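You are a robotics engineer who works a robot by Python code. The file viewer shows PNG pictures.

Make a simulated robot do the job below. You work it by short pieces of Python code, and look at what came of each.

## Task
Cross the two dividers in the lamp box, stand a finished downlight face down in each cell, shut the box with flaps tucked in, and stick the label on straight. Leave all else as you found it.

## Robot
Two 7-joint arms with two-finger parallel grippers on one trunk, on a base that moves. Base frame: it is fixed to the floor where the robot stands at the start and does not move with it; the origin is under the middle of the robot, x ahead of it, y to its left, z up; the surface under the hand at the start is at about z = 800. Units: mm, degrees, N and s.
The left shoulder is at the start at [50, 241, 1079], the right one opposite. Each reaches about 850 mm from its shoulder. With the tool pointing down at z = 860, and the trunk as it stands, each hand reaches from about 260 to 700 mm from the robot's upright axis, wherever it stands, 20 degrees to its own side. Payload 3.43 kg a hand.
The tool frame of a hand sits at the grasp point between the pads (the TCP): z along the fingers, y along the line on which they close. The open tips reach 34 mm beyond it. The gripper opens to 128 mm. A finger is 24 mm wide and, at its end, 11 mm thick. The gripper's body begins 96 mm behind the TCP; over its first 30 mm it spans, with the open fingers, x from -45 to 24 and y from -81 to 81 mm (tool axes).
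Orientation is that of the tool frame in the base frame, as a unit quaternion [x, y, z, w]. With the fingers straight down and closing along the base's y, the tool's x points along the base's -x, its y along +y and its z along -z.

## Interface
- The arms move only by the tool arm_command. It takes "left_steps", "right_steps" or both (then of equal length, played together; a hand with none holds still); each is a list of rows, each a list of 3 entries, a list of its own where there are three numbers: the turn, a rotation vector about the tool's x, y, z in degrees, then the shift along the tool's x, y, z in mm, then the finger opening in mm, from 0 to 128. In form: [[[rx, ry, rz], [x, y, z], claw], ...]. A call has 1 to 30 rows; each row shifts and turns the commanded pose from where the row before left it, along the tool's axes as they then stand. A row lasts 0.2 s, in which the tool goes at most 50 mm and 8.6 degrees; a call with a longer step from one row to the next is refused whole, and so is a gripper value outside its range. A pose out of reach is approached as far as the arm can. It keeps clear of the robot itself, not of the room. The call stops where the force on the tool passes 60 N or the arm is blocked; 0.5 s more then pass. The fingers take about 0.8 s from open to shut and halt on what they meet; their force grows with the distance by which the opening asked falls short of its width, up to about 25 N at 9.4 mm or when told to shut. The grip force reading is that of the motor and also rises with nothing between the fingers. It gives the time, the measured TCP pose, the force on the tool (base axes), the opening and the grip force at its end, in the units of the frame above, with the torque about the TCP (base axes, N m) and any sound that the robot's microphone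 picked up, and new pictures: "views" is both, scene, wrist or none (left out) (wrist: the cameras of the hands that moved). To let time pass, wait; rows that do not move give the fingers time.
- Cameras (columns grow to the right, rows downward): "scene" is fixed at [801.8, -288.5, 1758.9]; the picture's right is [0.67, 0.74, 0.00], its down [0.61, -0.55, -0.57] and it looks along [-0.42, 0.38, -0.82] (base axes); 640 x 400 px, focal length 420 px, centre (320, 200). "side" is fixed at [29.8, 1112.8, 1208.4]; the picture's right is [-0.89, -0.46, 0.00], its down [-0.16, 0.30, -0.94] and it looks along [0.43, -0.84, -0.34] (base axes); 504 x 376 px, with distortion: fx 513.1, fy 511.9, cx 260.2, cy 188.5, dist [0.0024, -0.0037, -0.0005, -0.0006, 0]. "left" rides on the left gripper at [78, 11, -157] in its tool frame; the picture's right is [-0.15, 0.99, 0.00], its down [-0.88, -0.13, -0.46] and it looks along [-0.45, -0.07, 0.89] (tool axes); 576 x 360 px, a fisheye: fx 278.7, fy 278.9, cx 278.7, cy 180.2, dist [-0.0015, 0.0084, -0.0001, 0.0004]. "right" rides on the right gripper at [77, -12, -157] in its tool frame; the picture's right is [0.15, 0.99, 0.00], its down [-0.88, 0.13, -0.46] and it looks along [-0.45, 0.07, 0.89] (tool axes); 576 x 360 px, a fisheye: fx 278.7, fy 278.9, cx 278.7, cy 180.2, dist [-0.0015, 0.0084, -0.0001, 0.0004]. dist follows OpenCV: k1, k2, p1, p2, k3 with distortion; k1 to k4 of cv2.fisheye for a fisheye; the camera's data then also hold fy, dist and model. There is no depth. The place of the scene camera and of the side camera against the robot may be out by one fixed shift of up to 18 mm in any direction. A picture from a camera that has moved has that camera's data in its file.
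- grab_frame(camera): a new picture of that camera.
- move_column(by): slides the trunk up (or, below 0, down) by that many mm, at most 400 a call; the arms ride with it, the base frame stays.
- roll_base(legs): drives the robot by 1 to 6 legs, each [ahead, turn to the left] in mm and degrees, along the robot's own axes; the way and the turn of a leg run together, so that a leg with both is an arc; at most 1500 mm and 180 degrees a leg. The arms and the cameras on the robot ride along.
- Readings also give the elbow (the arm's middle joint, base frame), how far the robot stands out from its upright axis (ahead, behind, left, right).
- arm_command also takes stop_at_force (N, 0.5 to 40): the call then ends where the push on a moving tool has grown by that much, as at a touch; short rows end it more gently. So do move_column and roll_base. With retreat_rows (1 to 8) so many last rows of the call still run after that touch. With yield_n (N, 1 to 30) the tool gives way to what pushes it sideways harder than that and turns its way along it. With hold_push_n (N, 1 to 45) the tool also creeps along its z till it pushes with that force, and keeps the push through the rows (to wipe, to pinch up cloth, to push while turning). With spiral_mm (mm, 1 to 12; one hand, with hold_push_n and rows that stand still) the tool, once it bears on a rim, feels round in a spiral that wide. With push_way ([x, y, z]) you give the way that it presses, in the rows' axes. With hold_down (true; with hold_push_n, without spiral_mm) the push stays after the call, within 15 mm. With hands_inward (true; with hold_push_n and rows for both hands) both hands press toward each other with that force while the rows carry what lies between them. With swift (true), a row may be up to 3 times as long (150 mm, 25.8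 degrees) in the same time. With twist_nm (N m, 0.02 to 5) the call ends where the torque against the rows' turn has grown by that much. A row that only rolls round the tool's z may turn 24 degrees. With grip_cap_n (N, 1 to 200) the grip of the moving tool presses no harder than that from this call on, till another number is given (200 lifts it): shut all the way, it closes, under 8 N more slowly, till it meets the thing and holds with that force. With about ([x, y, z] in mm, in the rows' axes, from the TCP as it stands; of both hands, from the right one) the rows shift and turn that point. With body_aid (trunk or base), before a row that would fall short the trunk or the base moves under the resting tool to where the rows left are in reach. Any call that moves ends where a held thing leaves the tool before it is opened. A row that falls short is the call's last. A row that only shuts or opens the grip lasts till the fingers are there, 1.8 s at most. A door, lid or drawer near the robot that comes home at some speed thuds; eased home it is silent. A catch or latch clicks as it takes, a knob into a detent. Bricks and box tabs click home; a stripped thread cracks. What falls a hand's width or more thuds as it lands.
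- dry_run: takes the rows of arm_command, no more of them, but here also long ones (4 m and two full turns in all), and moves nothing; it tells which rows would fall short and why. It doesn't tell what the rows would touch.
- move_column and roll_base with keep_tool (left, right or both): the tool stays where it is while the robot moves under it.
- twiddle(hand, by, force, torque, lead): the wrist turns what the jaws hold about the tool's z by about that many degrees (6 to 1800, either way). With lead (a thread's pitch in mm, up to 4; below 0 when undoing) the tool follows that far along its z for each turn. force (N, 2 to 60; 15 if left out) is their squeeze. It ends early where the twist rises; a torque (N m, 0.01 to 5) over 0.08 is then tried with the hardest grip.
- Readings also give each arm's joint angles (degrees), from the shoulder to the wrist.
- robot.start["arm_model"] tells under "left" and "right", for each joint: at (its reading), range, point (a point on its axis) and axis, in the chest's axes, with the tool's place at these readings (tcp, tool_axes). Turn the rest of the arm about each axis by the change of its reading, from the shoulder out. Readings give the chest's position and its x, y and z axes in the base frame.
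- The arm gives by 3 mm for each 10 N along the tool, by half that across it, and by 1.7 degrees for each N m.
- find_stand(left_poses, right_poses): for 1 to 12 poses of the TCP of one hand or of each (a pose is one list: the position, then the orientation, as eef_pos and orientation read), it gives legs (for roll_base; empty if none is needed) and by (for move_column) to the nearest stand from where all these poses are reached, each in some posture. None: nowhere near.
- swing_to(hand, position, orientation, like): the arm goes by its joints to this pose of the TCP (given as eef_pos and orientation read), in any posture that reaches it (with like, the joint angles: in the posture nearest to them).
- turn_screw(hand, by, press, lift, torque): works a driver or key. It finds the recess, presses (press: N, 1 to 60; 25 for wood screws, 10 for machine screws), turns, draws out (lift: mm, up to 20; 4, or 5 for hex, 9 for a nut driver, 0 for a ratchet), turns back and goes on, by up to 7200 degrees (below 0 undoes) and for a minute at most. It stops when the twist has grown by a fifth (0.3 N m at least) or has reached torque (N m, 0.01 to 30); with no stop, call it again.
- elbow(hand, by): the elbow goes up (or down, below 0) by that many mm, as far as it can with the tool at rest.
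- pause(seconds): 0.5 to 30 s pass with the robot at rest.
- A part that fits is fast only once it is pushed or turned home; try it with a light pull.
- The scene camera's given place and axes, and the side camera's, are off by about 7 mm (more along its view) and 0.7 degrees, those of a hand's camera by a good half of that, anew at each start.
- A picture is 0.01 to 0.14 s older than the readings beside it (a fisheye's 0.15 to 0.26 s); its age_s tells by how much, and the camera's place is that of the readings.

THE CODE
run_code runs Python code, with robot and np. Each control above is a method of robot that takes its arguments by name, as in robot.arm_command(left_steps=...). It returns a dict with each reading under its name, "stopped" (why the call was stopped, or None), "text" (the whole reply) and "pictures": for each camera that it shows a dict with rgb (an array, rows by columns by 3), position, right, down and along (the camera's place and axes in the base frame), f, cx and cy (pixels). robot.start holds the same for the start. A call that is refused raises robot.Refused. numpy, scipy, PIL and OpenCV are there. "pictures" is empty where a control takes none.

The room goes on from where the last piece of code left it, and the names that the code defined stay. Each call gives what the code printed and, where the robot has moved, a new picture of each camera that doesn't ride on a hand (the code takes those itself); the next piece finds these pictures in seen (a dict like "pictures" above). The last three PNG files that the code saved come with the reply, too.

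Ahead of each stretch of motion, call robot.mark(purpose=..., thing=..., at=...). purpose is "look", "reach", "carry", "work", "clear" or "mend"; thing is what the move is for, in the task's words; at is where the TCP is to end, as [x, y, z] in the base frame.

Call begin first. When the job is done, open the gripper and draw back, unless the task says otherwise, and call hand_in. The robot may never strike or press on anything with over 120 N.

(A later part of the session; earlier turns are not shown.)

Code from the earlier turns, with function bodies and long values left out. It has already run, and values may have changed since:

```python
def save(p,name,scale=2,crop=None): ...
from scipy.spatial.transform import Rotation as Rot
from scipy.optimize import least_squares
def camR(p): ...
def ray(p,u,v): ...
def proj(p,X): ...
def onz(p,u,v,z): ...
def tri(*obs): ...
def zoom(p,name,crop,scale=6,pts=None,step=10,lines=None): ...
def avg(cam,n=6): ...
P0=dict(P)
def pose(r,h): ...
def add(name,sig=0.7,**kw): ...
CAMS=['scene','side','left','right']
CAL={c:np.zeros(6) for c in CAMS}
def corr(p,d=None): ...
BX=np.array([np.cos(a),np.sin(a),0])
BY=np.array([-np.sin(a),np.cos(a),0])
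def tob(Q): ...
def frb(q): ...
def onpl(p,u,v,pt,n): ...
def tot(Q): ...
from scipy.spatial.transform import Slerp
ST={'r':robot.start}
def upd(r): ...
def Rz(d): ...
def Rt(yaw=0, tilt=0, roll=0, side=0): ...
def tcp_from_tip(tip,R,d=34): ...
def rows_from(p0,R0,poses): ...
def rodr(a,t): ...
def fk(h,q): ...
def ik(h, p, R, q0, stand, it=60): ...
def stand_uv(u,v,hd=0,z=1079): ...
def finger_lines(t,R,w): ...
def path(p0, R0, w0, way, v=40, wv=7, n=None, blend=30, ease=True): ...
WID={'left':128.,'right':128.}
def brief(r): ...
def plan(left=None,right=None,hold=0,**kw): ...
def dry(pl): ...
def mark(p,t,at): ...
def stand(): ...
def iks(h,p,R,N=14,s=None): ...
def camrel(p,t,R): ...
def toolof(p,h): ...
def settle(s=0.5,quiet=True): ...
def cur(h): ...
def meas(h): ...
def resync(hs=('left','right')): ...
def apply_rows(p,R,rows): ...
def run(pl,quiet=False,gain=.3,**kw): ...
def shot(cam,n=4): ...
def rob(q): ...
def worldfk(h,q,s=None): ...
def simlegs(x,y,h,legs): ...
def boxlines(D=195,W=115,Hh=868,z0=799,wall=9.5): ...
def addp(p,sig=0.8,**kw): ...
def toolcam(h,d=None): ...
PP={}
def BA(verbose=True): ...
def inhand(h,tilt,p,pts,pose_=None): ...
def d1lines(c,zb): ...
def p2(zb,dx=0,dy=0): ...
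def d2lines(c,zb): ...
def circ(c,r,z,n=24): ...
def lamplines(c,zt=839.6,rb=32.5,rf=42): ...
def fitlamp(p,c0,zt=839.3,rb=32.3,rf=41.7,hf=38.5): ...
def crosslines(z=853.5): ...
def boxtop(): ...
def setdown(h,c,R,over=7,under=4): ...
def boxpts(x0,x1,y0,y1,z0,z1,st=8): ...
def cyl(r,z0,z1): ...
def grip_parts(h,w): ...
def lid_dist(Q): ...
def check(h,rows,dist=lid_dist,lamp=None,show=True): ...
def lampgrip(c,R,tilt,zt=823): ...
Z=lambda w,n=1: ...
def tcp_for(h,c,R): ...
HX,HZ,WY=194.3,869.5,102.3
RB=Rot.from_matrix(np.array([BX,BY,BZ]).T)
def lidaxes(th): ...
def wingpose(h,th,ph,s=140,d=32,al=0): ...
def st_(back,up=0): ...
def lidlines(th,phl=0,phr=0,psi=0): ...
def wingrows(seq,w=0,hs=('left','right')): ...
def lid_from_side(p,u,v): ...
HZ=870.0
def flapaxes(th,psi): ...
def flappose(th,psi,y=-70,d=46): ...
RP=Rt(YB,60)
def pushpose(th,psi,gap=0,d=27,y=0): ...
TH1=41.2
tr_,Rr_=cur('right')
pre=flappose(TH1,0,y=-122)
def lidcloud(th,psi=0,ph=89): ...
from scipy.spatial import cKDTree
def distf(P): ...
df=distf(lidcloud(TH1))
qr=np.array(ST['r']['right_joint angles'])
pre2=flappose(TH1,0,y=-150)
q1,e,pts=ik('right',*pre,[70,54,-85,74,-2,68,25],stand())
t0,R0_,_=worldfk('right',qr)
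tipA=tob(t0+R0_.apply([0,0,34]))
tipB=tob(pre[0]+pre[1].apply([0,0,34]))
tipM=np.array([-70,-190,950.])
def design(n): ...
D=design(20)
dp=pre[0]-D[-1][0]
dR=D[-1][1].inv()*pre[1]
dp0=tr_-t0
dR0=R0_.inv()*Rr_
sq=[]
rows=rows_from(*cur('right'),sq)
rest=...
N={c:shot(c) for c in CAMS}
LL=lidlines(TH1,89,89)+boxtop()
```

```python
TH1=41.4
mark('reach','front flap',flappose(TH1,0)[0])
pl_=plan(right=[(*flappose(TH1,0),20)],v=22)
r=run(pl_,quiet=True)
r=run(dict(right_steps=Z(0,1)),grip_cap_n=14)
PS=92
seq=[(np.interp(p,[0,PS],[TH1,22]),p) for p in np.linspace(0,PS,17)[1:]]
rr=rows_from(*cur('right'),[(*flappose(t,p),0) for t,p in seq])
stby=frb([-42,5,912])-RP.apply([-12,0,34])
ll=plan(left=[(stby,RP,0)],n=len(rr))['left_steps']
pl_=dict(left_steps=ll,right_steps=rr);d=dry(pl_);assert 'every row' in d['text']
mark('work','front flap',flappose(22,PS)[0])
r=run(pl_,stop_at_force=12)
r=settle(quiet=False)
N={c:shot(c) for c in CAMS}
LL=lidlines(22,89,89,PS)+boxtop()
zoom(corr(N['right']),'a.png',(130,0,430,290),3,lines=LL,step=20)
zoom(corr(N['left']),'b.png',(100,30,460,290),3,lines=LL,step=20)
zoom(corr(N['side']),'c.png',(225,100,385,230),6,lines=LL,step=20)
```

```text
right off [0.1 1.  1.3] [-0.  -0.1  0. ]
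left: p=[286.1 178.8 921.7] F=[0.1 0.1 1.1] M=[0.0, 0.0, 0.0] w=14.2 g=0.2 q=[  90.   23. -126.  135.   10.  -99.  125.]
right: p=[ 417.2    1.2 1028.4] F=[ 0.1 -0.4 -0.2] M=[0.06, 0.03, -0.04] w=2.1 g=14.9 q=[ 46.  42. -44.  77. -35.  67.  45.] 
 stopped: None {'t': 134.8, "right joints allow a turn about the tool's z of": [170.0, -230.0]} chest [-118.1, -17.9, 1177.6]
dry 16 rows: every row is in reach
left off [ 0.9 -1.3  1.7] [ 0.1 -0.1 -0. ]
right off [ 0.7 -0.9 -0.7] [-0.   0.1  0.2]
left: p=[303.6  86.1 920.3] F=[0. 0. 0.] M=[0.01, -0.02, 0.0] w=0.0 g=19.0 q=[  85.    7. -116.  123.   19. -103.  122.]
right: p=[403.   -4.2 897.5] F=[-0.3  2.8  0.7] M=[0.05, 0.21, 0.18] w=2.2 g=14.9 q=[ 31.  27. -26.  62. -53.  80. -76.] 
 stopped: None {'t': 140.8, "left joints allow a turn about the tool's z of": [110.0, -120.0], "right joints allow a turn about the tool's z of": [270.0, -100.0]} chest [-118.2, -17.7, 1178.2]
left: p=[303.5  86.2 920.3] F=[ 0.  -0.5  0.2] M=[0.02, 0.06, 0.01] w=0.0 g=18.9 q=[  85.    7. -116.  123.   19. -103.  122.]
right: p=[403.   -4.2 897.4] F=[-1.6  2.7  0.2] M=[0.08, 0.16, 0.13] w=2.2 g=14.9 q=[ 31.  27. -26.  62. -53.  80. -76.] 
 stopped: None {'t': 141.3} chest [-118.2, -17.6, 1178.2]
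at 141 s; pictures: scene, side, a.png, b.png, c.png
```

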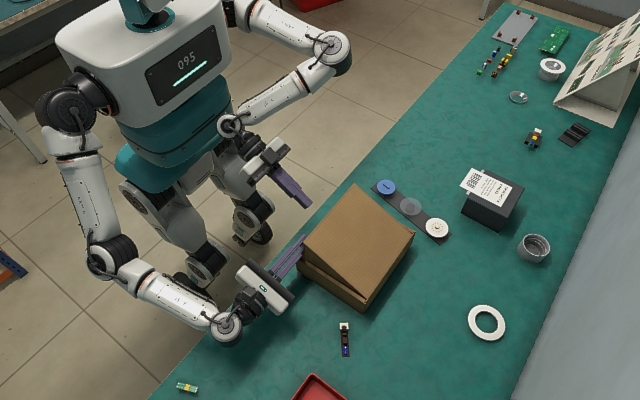

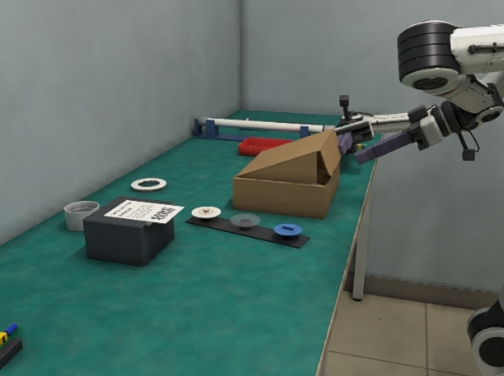

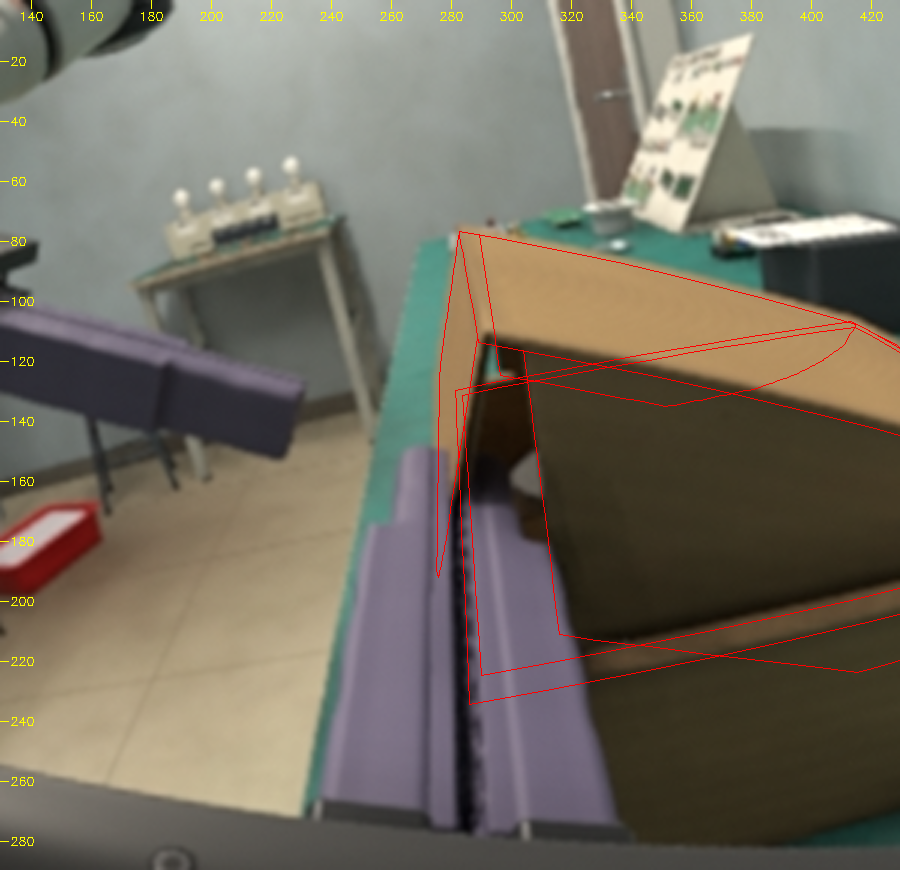

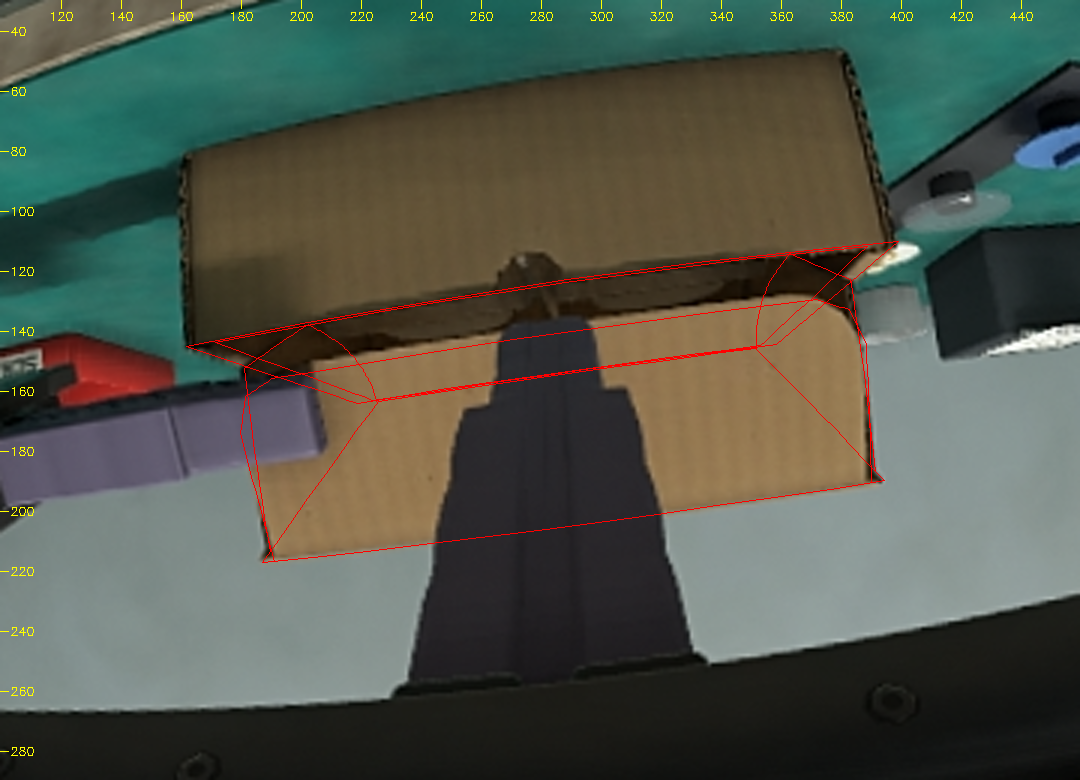

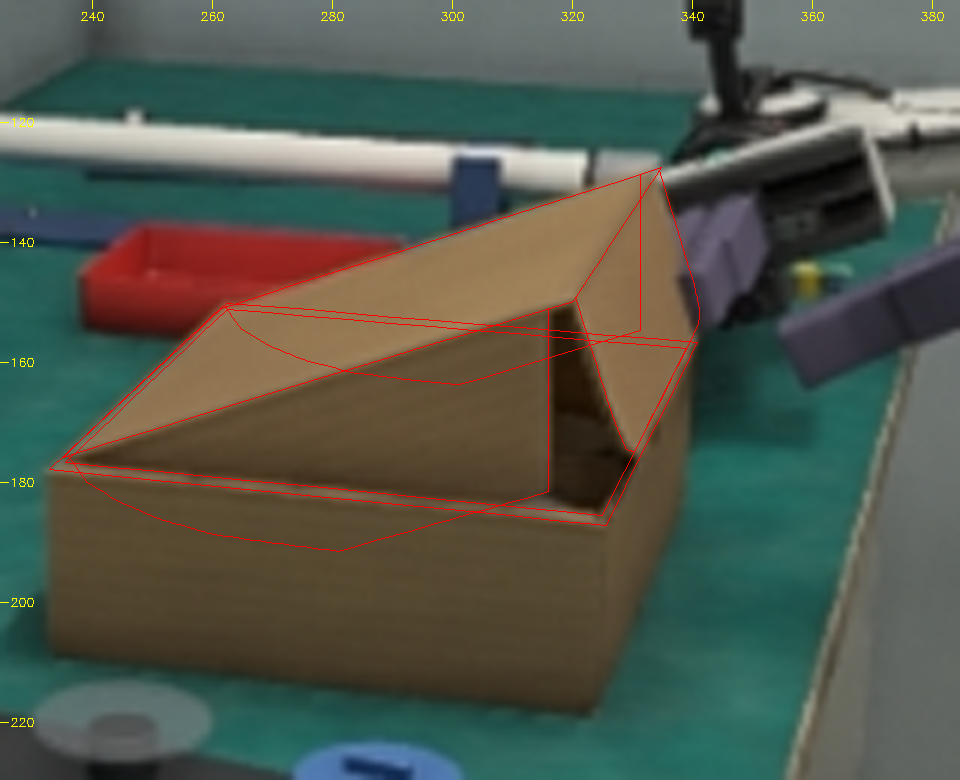

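```python
print(tob(pushpose(22,92)[0]+RP.apply([-12,0,34])))
mark('reach','front flap',pushpose(22,92,y=3)[0])
r=run(plan(left=[(*pushpose(22,92,gap=7,y=3),0)],v=22),quiet=True)
r=run(plan(left=[(*pushpose(22,92,gap=-2.5,y=3),0)],n=4,ease=False),stop_at_force=2)
print(tob(meas('left')[0]+RP.apply([-12,0,34])))
N={c:shot(c) for c in CAMS}
zoom(corr(N['right']),'a.png',(200,60,350,240),6,lines=LL,step=20)
```

```text
[  6.7   0.  916.6]
left off [-1.5 -0.2  1. ] [ 0.1 -0.1 -0.1]
left: p=[351.7  95.6 923.4] F=[-1.2  0.2  0.7] M=[0.02, -0.01, 0.0] w=0.0 g=18.8 q=[  87.    9. -115.  116.   20.  -94.  118.]
right: p=[403.1  -4.2 897.3] F=[0.2 0.5 0.1] M=[0.03, 0.1, 0.11] w=2.1 g=15.6 q=[ 31.  27. -27.  62. -53.  80. -76.] 
 stopped: stopped in row 4 (left hand): the force on the tool changed by as much as was asked; the commanded pose now lies on the row's line, as far along as the tool got {'t': 143.8, "left joints allow a turn about the tool's z of": [120.0, -130.0], 'stopped in row 4 (left hand)': "the force on the tool changed by as much as was asked; the commanded pose now lies on the row's line, as far along as the tool got"} chest [-118.5, -16.6, 1177.5]
[  7.6   3.1 916.8]
at 144 s; pictures: scene, side, a.png
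```

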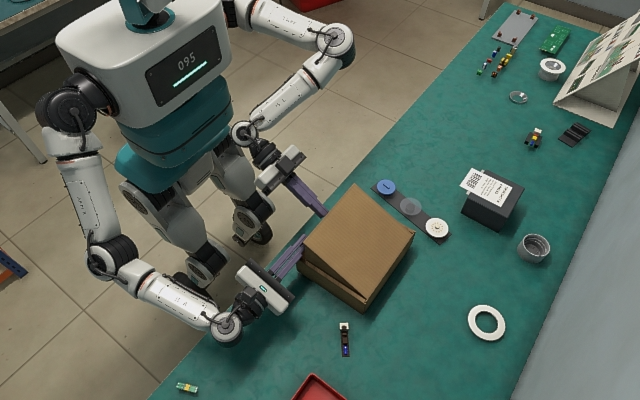

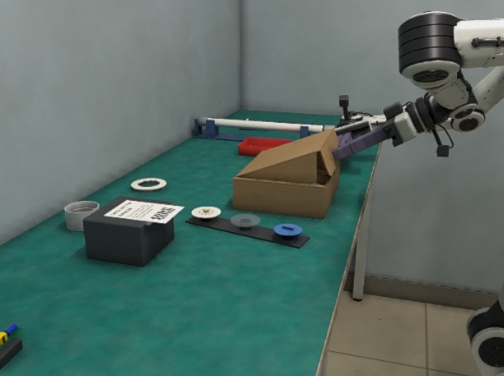

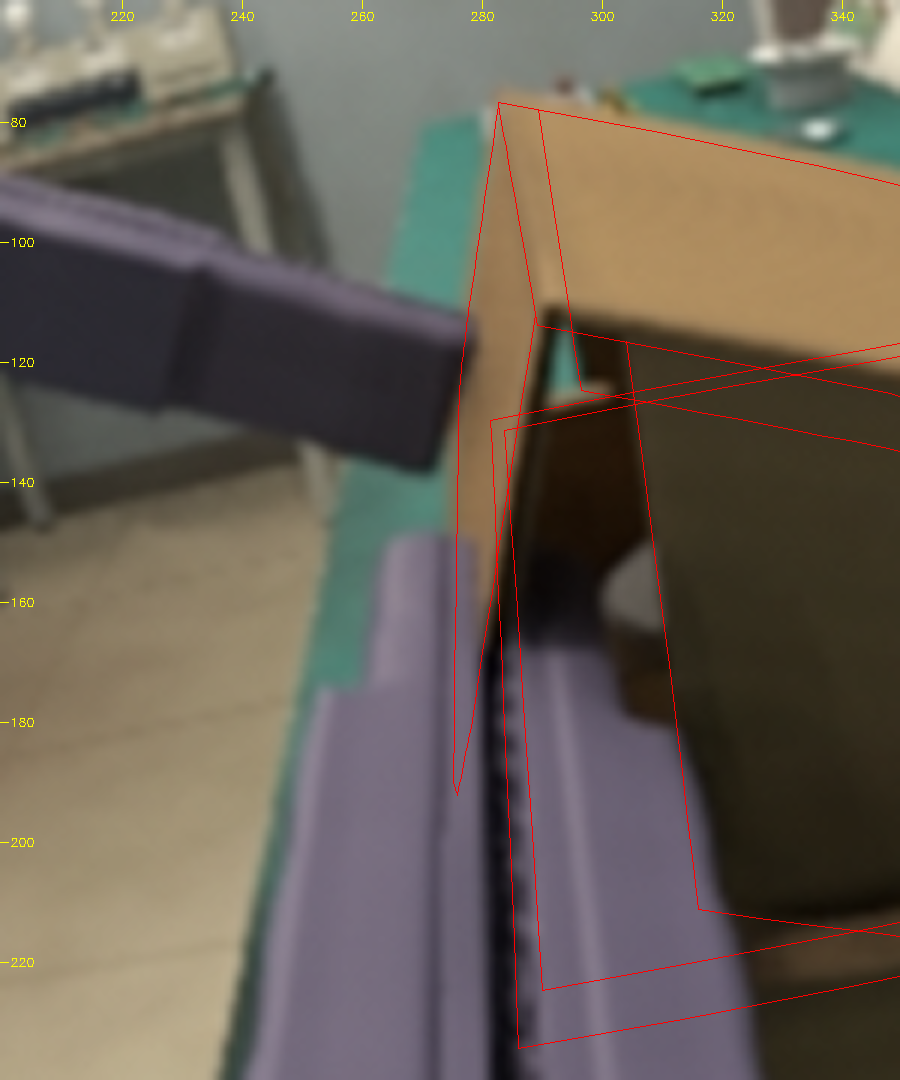

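```python
def presspose(th,gap=0,s=163,y=-12,roll=None,tilt=32):
    es,en=lidaxes(th);Q=frb(np.array([HX,y,HZ])+s*es-(1.5+gap)*en)
    up=-lidaxes(th if roll is None else roll)[1];a=np.radians(tilt);ey=np.array([0,1.,0])
    z=np.cos(a)*ey-np.sin(a)*up;x=np.sin(a)*ey+np.cos(a)*up
    R=RB*Rot.from_matrix(np.array([x,np.cross(z,x),z]).T)
    return Q-R.apply([-12,0,34]),R
tr_,Rr_=cur('right');WID['right']=7
pp=presspose(22,gap=45)
wr=[(tr_-48*BY,Rr_,7),(tr_-62*BY+[0,0,45]+15*BX,Rr_,4),(pp[0]-70*BY+[0,0,5],pp[1],0),(*pp,0)]
rr=Z(7)+plan(right=wr,v=36,blend=14)['right_steps']
df=distf(lidcloud(22,92));print(check('right',rr,dist=df,show=False))
pl_=dict(right_steps=rr);d=dry(pl_);assert 'every row' in d['text']
mark('reach','box lid',pp[0])
r=run(pl_,grip_cap_n=200)
N={c:shot(c) for c in CAMS}
zoom(corr(N['left']),'b.png',(100,30,460,290),3,lines=LL,step=20)
zoom(corr(N['side']),'c.png',(225,90,385,230),6,lines=LL,step=20)
```

```text
{'fing': 3, 'body': 43, 'cam': 132, 'arm': 46}
dry 12 rows: every row is in reach
right off [0.8 0.2 0.4] [ 0.4 -0.   0.4]
left: p=[349.9  93.5 923.3] F=[-2.4  0.3  1.9] M=[0.02, -0.07, 0.05] w=0.0 g=18.7 q=[  87.    9. -115.  116.   20.  -94.  118.]
right: p=[ 457.    79.  1000.7] F=[0.3 0.  0. ] M=[0.02, -0.03, -0.02] w=0.0 g=17.9 q=[ 68.  16. -45.  45. -72.  90. -53.] 
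 stopped: None {'t': 147.0, "right joints allow a turn about the tool's z of": [230.0, -120.0]} chest [-118.9, -16.7, 1177.5]
at 147 s; pictures: scene, side, b.png, c.png
```

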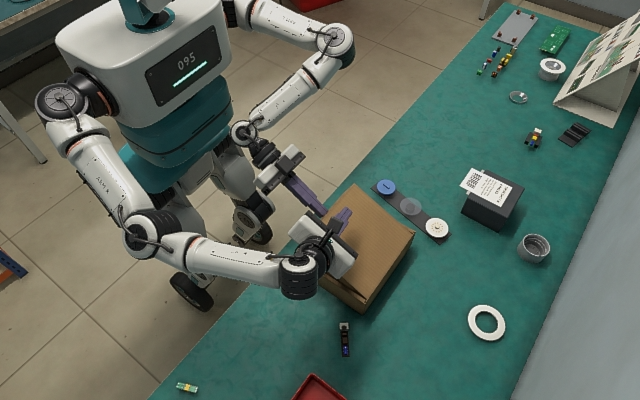

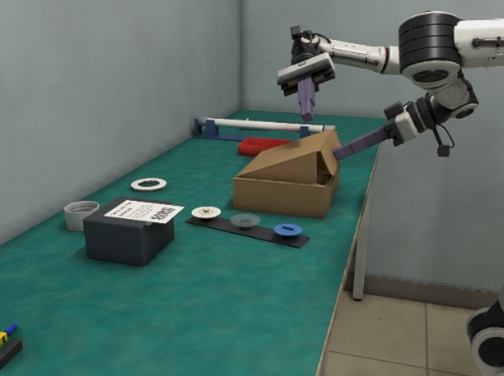

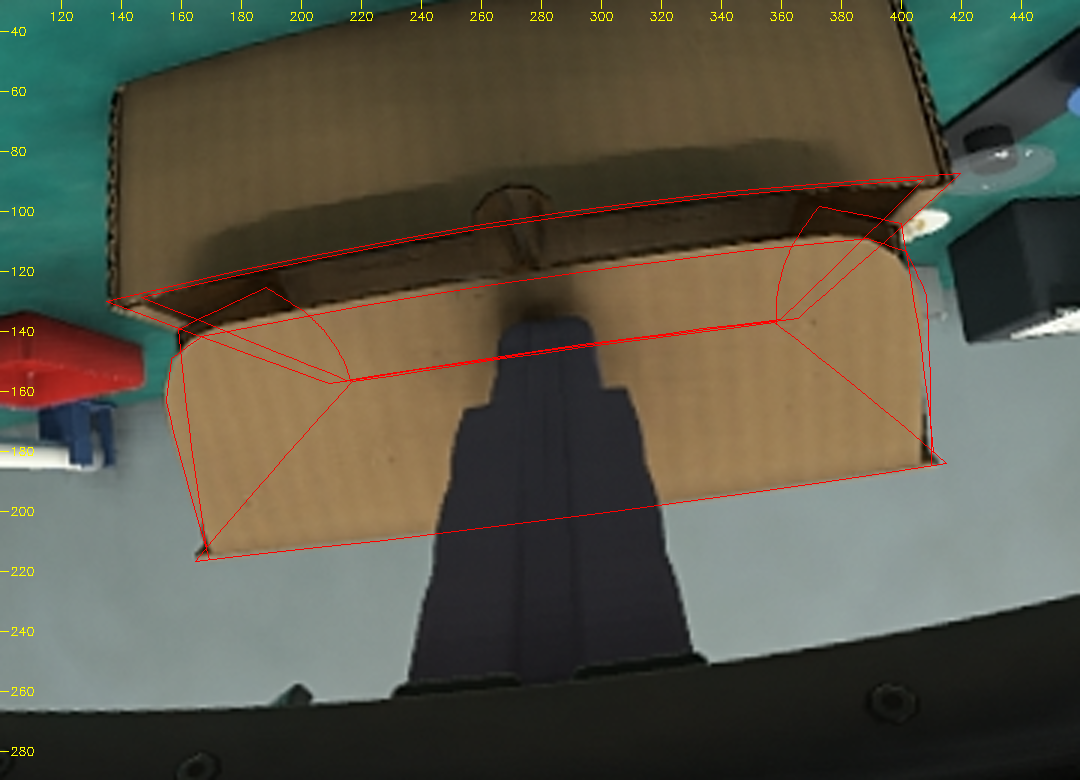

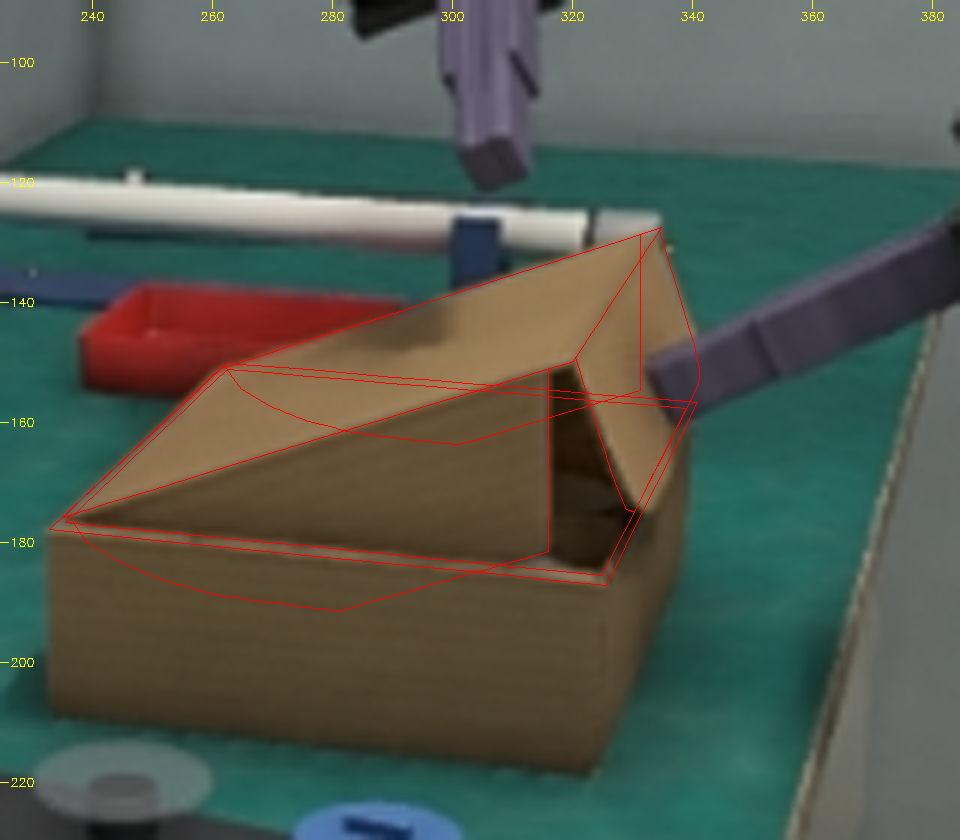

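```python
resync(['left'])
pl_=plan(left=[(*pushpose(22,107,gap=-1.8,y=2),0)],right=[(*presspose(22,gap=2),0)],n=5)
d=dry(pl_);assert 'every row' in d['text']
mark('work','front flap',pushpose(22,107)[0])
r=run(pl_)
r=settle(quiet=False)
N={c:shot(c) for c in CAMS}
LL=lidlines(22,89,89,107)+boxtop()
zoom(corr(N['left']),'b.png',(100,30,460,290),3,lines=LL,step=20)
zoom(corr(N['side']),'c.png',(280,120,360,200),12,lines=LL,step=10)
zoom(corr(N['right']),'a.png',(130,0,430,290),3,lines=LL,step=20)
```

```text
dry 5 rows: every row is in reach
left off [-1.   0.8  0.2] [-0.   0.6  0.1]
right off [ 0.4 -0.4 -0.7] [ 0.4 -0.   0.4]
left: p=[358.5  96.8 921.4] F=[-5.5  0.   2.5] M=[0.01, -0.05, 0.06] w=0.0 g=18.5 q=[  87.   10. -115.  115.   21.  -93.  117.]
right: p=[440.9  75.2 959.7] F=[-0.4 -0.4  0.2] M=[-0.02, 0.01, -0.01] w=0.0 g=17.8 q=[ 62.  19. -46.  51. -72.  87. -54.] 
 stopped: None {'t': 148.4, "left joints allow a turn about the tool's z of": [120.0, -130.0], "right joints allow a turn about the tool's z of": [230.0, -120.0]} chest [-121.1, -17.5, 1177.4]
left: p=[358.7  96.8 921.2] F=[-5.3 -0.4  2.7] M=[0.01, -0.08, 0.07] w=0.0 g=18.8 q=[  87.   10. -115.  115.   21.  -93.  117.]
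right: p=[441.1  75.  959.9] F=[-0.5 -0.3  0.7] M=[0.01, -0.01, -0.04] w=0.0 g=17.7 q=[ 62.  19. -46.  51. -72.  87. -54.] 
 stopped: None {'t': 148.9} chest [-121.1, -17.5, 1177.4]
at 149 s; pictures: scene, side, b.png, c.png, a.png
```

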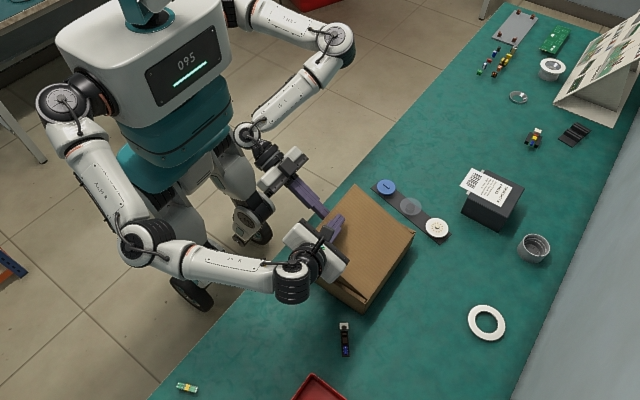

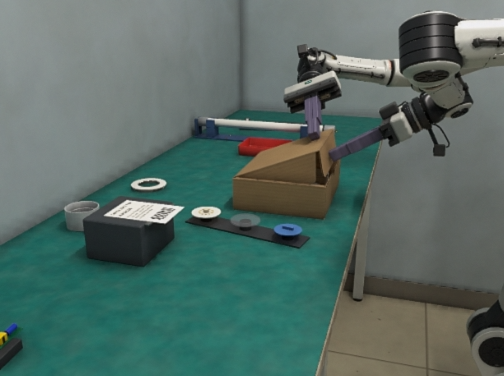

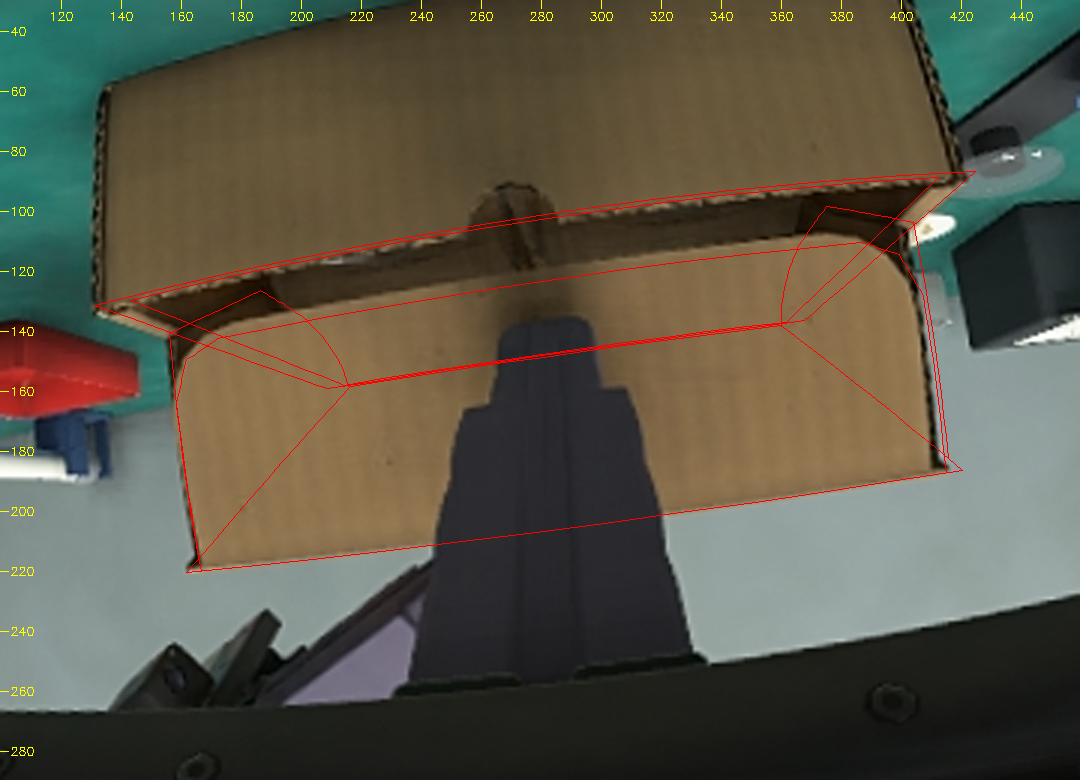

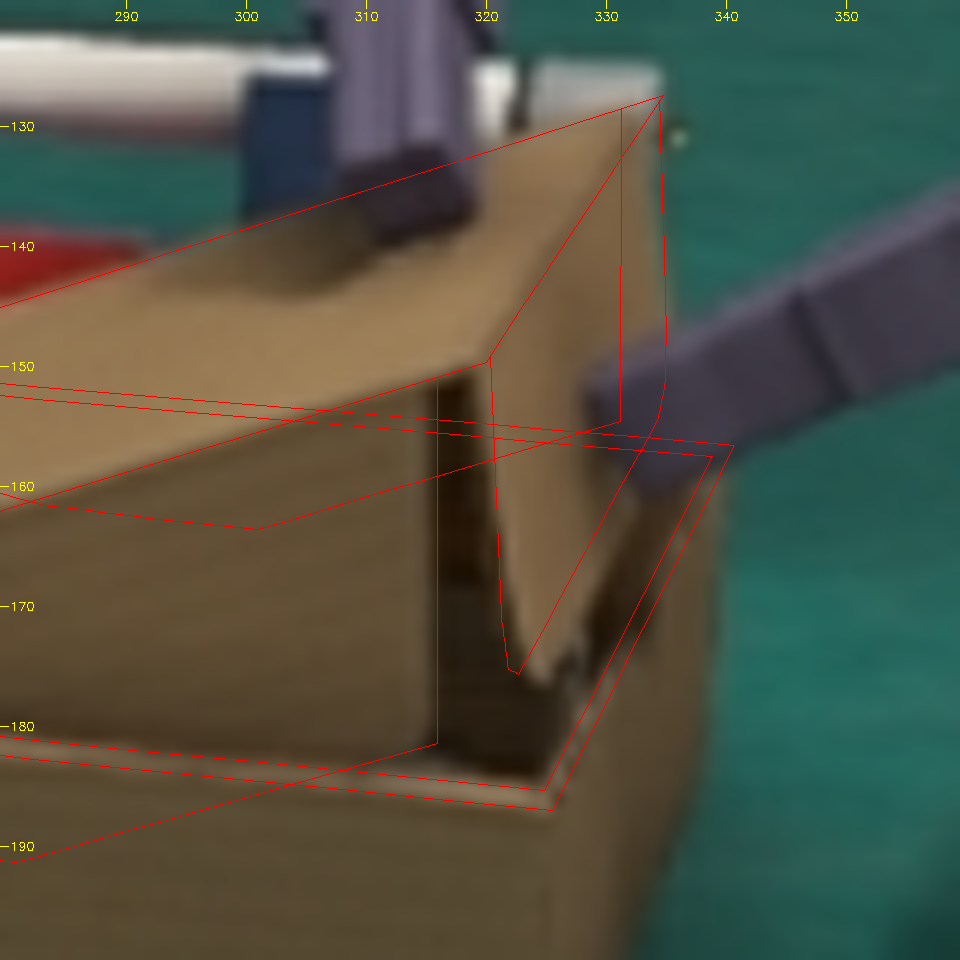

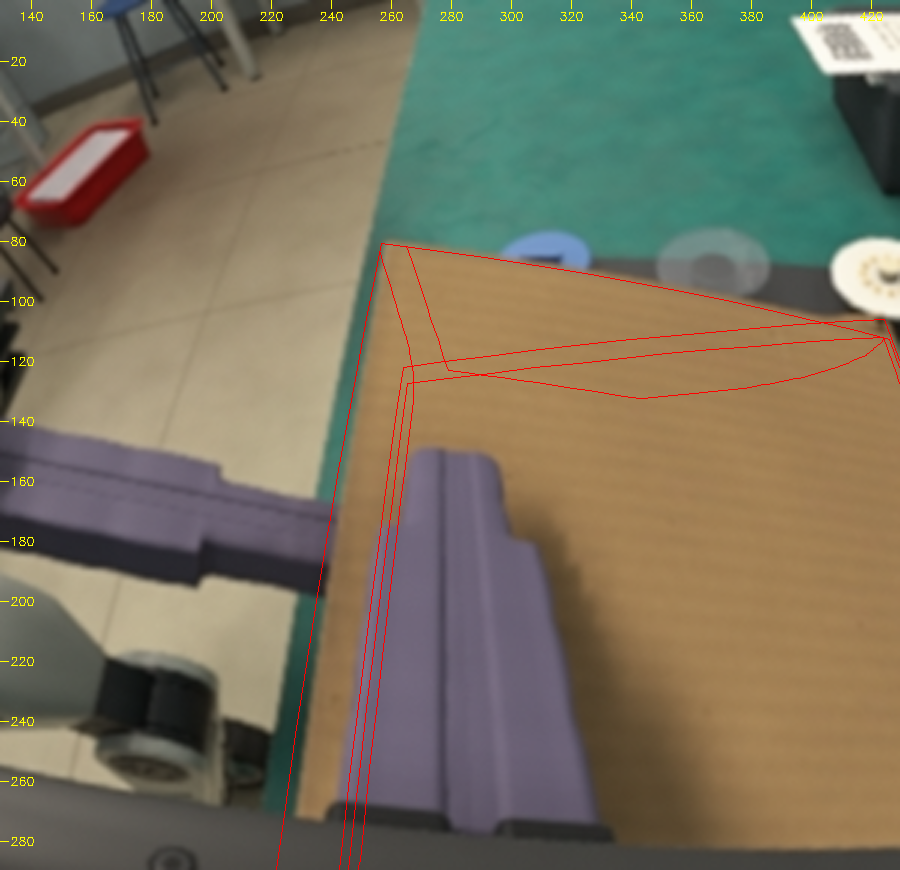

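```python
ths=np.linspace(22,15.3,8)[1:]
ll=rows_from(*cur('left'),[(*pushpose(t,107,gap=-3.2,y=2),0) for t in ths])
rr=rows_from(*cur('right'),[(*presspose(t,gap=0,roll=22-(22-t)*.6),0) for t in ths])
pl_=dict(left_steps=ll,right_steps=rr);d=dry(pl_);assert 'every row' in d['text']
mark('work','front flap',pushpose(15.3,107)[0])
r=run(pl_,stop_at_force=7)
r=settle(quiet=False)
N={c:shot(c) for c in CAMS}
LL=lidlines(15.3,89,89,105)+boxtop()
zoom(corr(N['left']),'b.png',(100,30,460,290),3,lines=LL,step=20)
zoom(corr(N['side']),'c.png',(280,120,360,200),12,step=10)
```

```text
dry 7 rows: every row is in reach
left off [-1.2  0.9  0.7] [-0.   0.3  0.1]
right off [ 0.9 -0.9  2.1] [-0.   0.1  0.3]
left: p=[355.8  96.4 900.7] F=[-3.4 -2.1 -0.9] M=[-0.04, 0.02, -0.07] w=0.0 g=18.9 q=[  85.    9. -117.  114.   18.  -92.  118.]
right: p=[432.7  72.9 943.4] F=[0.4 0.4 2.6] M=[0.07, 0.05, -0.05] w=0.0 g=17.8 q=[ 58.  22. -46.  58. -73.  82. -56.] 
 stopped: None {'t': 150.7, "left joints allow a turn about the tool's z of": [120.0, -120.0], "right joints allow a turn about the tool's z of": [230.0, -110.0]} chest [-120.9, -17.7, 1177.4]
left: p=[355.8  96.4 900.5] F=[-2.8 -1.3 -1.6] M=[-0.06, 0.07, -0.02] w=0.0 g=18.7 q=[  85.    9. -117.  114.   18.  -92.  118.]
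right: p=[432.6  73.1 943.2] F=[1.  0.3 3.2] M=[0.06, -0.02, -0.02] w=0.0 g=17.3 q=[ 58.  22. -46.  58. -73.  82. -56.] 
 stopped: None {'t': 151.2} chest [-120.9, -17.7, 1177.4]
at 151 s; pictures: scene, side, b.png, c.png
```

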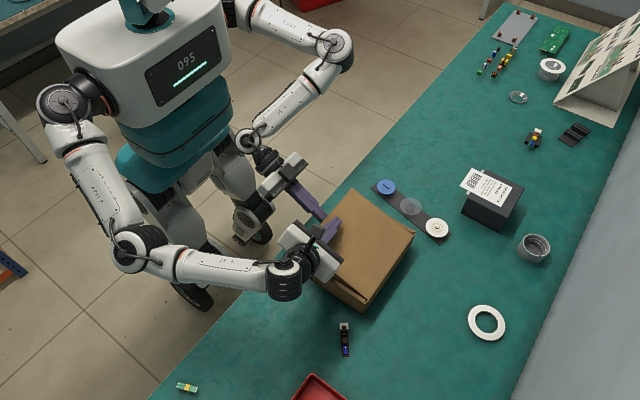

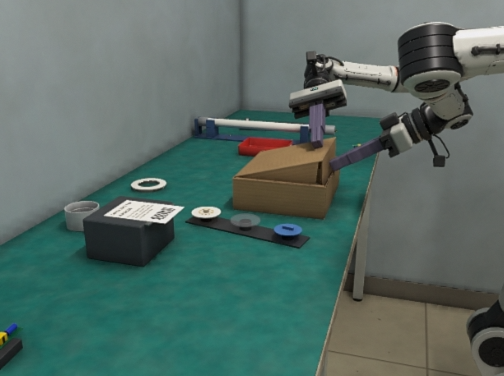

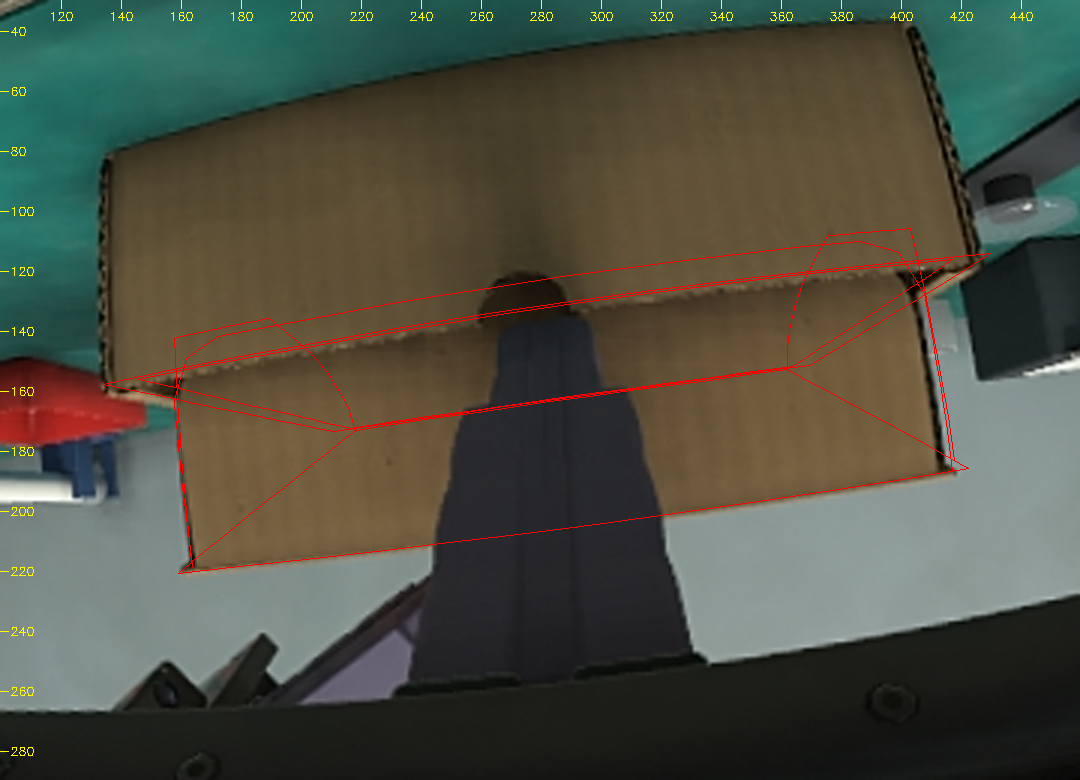

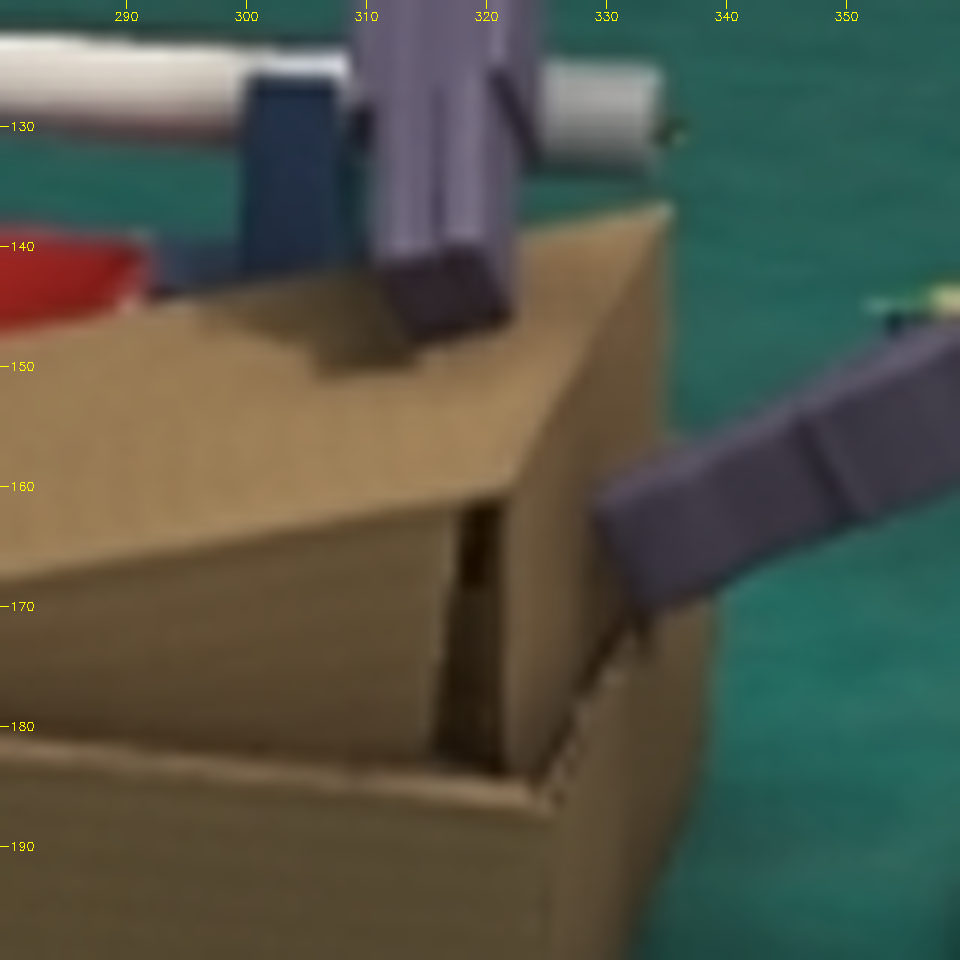

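```python
l0=corr(P0['left'],CAL['left']+PP[id(P0['left'])])
for nm,u,v in[('disp front R',272,206),('disp front L',352,181),('bar front R',275.5,198.5),('bar front L',344.5,176.5),('lab NR',276.6,182.6),('lab NL',331.6,164.6)]: print(nm,tob(onz(l0,u,v,872 if nm[0]!='l' else 873.5)))
print('base front',tob(onz(l0,272.5,182.5,800)),tob(onz(l0,342,160,800)))
def labR(pitch,yaw=0):
    a=np.radians(pitch);z=np.array([np.cos(a),0,-np.sin(a)]);x=np.array([0,1.,0])
    return RB*Rz(yaw)*Rot.from_matrix(np.array([x,np.cross(z,x),z]).T)
def labpose(tip,pitch,yaw=0): R=labR(pitch,yaw);return tcp_from_tip(frb(tip),R),R
tl_,Rl_=cur('left')
preLab=labpose([195,341,880],9)
midR=Slerp([0,1],Rot.concatenate([Rl_,preLab[1]]))
wl=[(tl_-45*BX+[0,0,12],Rl_,0),(frb([-60,170,935]),midR(.35),12),(frb([60,320,925]),midR(.85),30),(*preLab,30)]
ll=plan(left=wl,v=42,wv=7.5,blend=35,hold=2)['left_steps']
others=np.vstack([lidcloud(15,105),frb(boxpts(10,270,180,258,800,822)),frb(boxpts(245,360,280,402,800,874))])
df=distf(others);check('left',ll,dist=df)
d=dry(dict(left_steps=ll))
seq=[(*w[:2],20) for w in wl]+[(*labpose([240,341,873],9),20),(*labpose([245,341,930],20),0),(*labpose([150,200,960],12),0),(*labpose([60,0,920],9),0),(*labpose([60,0,884],9),0),(*labpose([20,0,890],9),0)]
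d=dry(dict(left_steps=rows_from(*cur('left'),seq)))
q=np.array(ST['r']['left_joint angles'])
for p,R,w in seq: q,e,pts=ik('left',p,R,q,stand(),it=40);print(q.round(),round(e),tob(pts[3]))
```

```text
disp front R [254.6 283.2 872. ]
disp front L [255.6 399.8 872. ]
bar front R [244.8 292.2 872. ]
bar front L [245.3 391.5 872. ]
lab NR [221.3 302.7 873.5]
lab NL [221.5 379.4 873.5]
base front [255.1 282.  800. ] [255.8 400.2 800. ]
[-42.1   2.3 905.3] {'fing': 17, 'body': 135, 'cam': 210, 'arm': 216} 0.0 [-169.2  275.9 1121.4]
[-63.8  14.7 912.9] {'fing': 38, 'body': 158, 'cam': 233, 'arm': 231} 0.0 [-167.6  277.  1131.9]
[-65.6  51.3 918.9] {'fing': 40, 'body': 162, 'cam': 235, 'arm': 240} 0.0 [-172.3  305.8 1140.3]
[-63.9  88.2 923.9] {'fing': 37, 'body': 163, 'cam': 234, 'arm': 247} 0.0 [-190.3  351.1 1122.8]
[-62.1 125.1 928.9] {'fing': 40, 'body': 163, 'cam': 234, 'arm': 254} 0.0 [-228.   402.2 1089.1]
[-58.2 158.1 932.7] {'fing': 55, 'body': 161, 'cam': 237, 'arm': 255} 0.0 [-269.9  439.9 1067.5]
[-45.6 186.8 933.6] {'fing': 70, 'body': 151, 'cam': 236, 'arm': 249} 0.0 [-300.1  464.4 1065.6]
[-27.  211.3 932.2] {'fing': 79, 'body': 139, 'cam': 225, 'arm': 239} 0.0 [-319.7  479.5 1069.9]
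[ -8.5 234.4 930.7] {'fing': 76, 'body': 128, 'cam': 208, 'arm': 231} 0.0 [-334.7  490.1 1075. ]
[ 10.  257.5 929.2] {'fing': 73, 'body': 125, 'cam': 195, 'arm': 226} 0.0 [-346.8  498.  1080. ]
[ 28.5 280.6 927.6] {'fing': 76, 'body': 108, 'cam': 188, 'arm': 215} 0.0 [-356.   503.6 1084.3]
[ 48.8 304.2 925.4] {'fing': 81, 'body': 70, 'cam': 186, 'arm': 197} 0.0 [-361.7  506.8 1086.9]
[ 74.6 321.2 918.7] {'fing': 82, 'body': 61, 'cam': 164, 'arm': 175} 0.0 [-357.6  503.6 1082.4]
[107.  329.7 906.6] {'fing': 74, 'body': 48, 'cam': 112, 'arm': 145} 0.0 [-343.1  492.5 1070.3]
[143.3 337.2 892.4] {'fing': 61, 'body': 33, 'cam': 104, 'arm': 115} 0.0 [-324.3  475.8 1055.9]
[161.4 341.  885.3] {'fing': 52, 'body': 26, 'cam': 100, 'arm': 102} 0.0 [-315.1  465.4 1047.3]
[161.4 341.  885.3] {'fing': 52, 'body': 26, 'cam': 100, 'arm': 102} 0.0 [-316.5  465.1 1044.9]
[161.4 341.  885.3] {'fing': 52, 'body': 26, 'cam': 100, 'arm': 102} 0.0 [-317.8  464.7 1042.8]
dry 18 rows: every row is in reach
dry 10 rows: every row is in reach
[  86.    7. -117.  121.   19. -101.  122.] 0 [-163.8  258.5 1144.4]
[ 41.  47. -79. 138. -18. -90.  51.] 0 [-328.   449.4 1009.8]
[ 47.  66. -79. 113. -29. -49.  28.] 0 [-370.9  508.1 1080.5]
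[ 47.  51. -73.  82. -42. -31.  26.] 0 [-321.2  463.4 1036.8]
[ 48.  42. -68.  68. -47. -24.  27.] 0 [-293.8  430.9 1019.8]
[ 66.  49. -81.  78.   6. -27. -12.] 0 [-277.5  457.2 1090.4]
[ 51.  45. -71. 107. -16. -57.  -6.] 0 [-293.2  440.8 1034. ]
[ 29.  11. -67. 103. -45. -73. -17.] 0 [-317.4  274.8  911.2]
[ 24.   9. -65.  98. -51. -67. -13.] 0 [-340.1  268.   898.4]
[ 16.   9. -63. 105. -56. -68. -18.] 0 [-379.1  265.4  882.8]
at 151 s; pictures: scene, side
```

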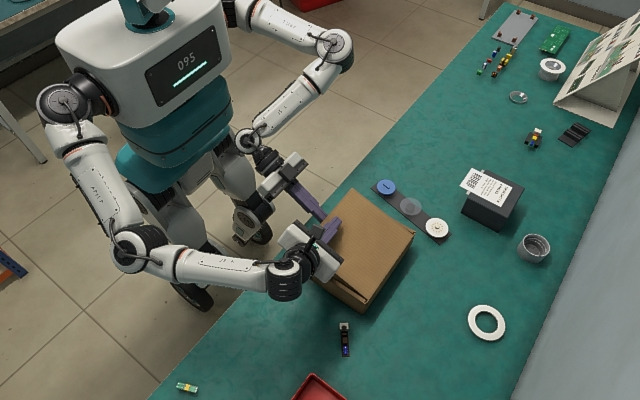

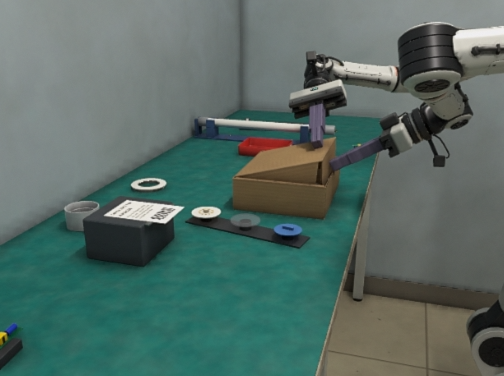

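```python
ths=list(np.linspace(15.3,0,11)[1:])
rr=Z(0,2)+rows_from(*cur('right'),[(*presspose(t,gap=-0.5,roll=t*1.15),0) for t in ths]+[(*presspose(0,gap=-3),0)])
ll=plan(left=[(tl_-50*BX+[0,0,12],Rl_,0)],n=len(rr),ease=False)['left_steps']
pl_=dict(left_steps=ll,right_steps=rr);d=dry(pl_);assert 'every row' in d['text']
mark('work','box lid',presspose(0)[0])
r=run(pl_,stop_at_force=14)
print([k for k in r if 'sound' in k or 'heard' in k],tob(meas('right')[0]+meas('right')[1].apply([-12,0,34])))
r=settle(quiet=False)
N={c:shot(c) for c in CAMS}
zoom(corr(N['left']),'b.png',(100,30,460,290),3,step=20)
zoom(corr(N['side']),'c.png',(220,120,360,225),8,step=10)
zoom(corr(N['right']),'a.png',(130,0,500,290),3,step=20)
```

```text
dry 13 rows: every row is in reach
left off [ 1.6  1.1 -0.8] [ 0.1  0.2 -0. ]
right off [-0.8  0.   0.1] [0.  0.2 0.3]
left: p=[309.3  86.7 911.4] F=[-0.6  0.5 -0.5] M=[0.03, 0.01, 0.02] w=0.0 g=18.8 q=[  84.    7. -117.  121.   18. -102.  121.]
right: p=[416.4  70.8 896.8] F=[-0.5  0.   2.2] M=[0.03, 0.02, -0.04] w=0.0 g=17.9 q=[ 47.  27. -44.  74. -81.  69. -66.] 
 stopped: None {'t': 154.3, "left joints allow a turn about the tool's z of": [110.0, -120.0], "right joints allow a turn about the tool's z of": [240.0, -100.0]} chest [-120.7, -17.5, 1176.9]
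[] [ 30.4 -11.7 868.7]
left: p=[309.1  86.5 911.6] F=[ 0.  -0.5  0.2] M=[-0.02, 0.0, 0.0] w=0.0 g=19.0 q=[  84.    7. -116.  121.   18. -102.  121.]
right: p=[416.3  70.6 896.5] F=[-0.2  0.1  2. ] M=[0.07, 0.0, 0.05] w=0.0 g=17.2 q=[ 47.  27. -44.  74. -81.  69. -66.] 
 stopped: None {'t': 154.9} chest [-120.7, -17.5, 1176.9]
at 155 s; pictures: scene, side, b.png, c.png, a.png
```

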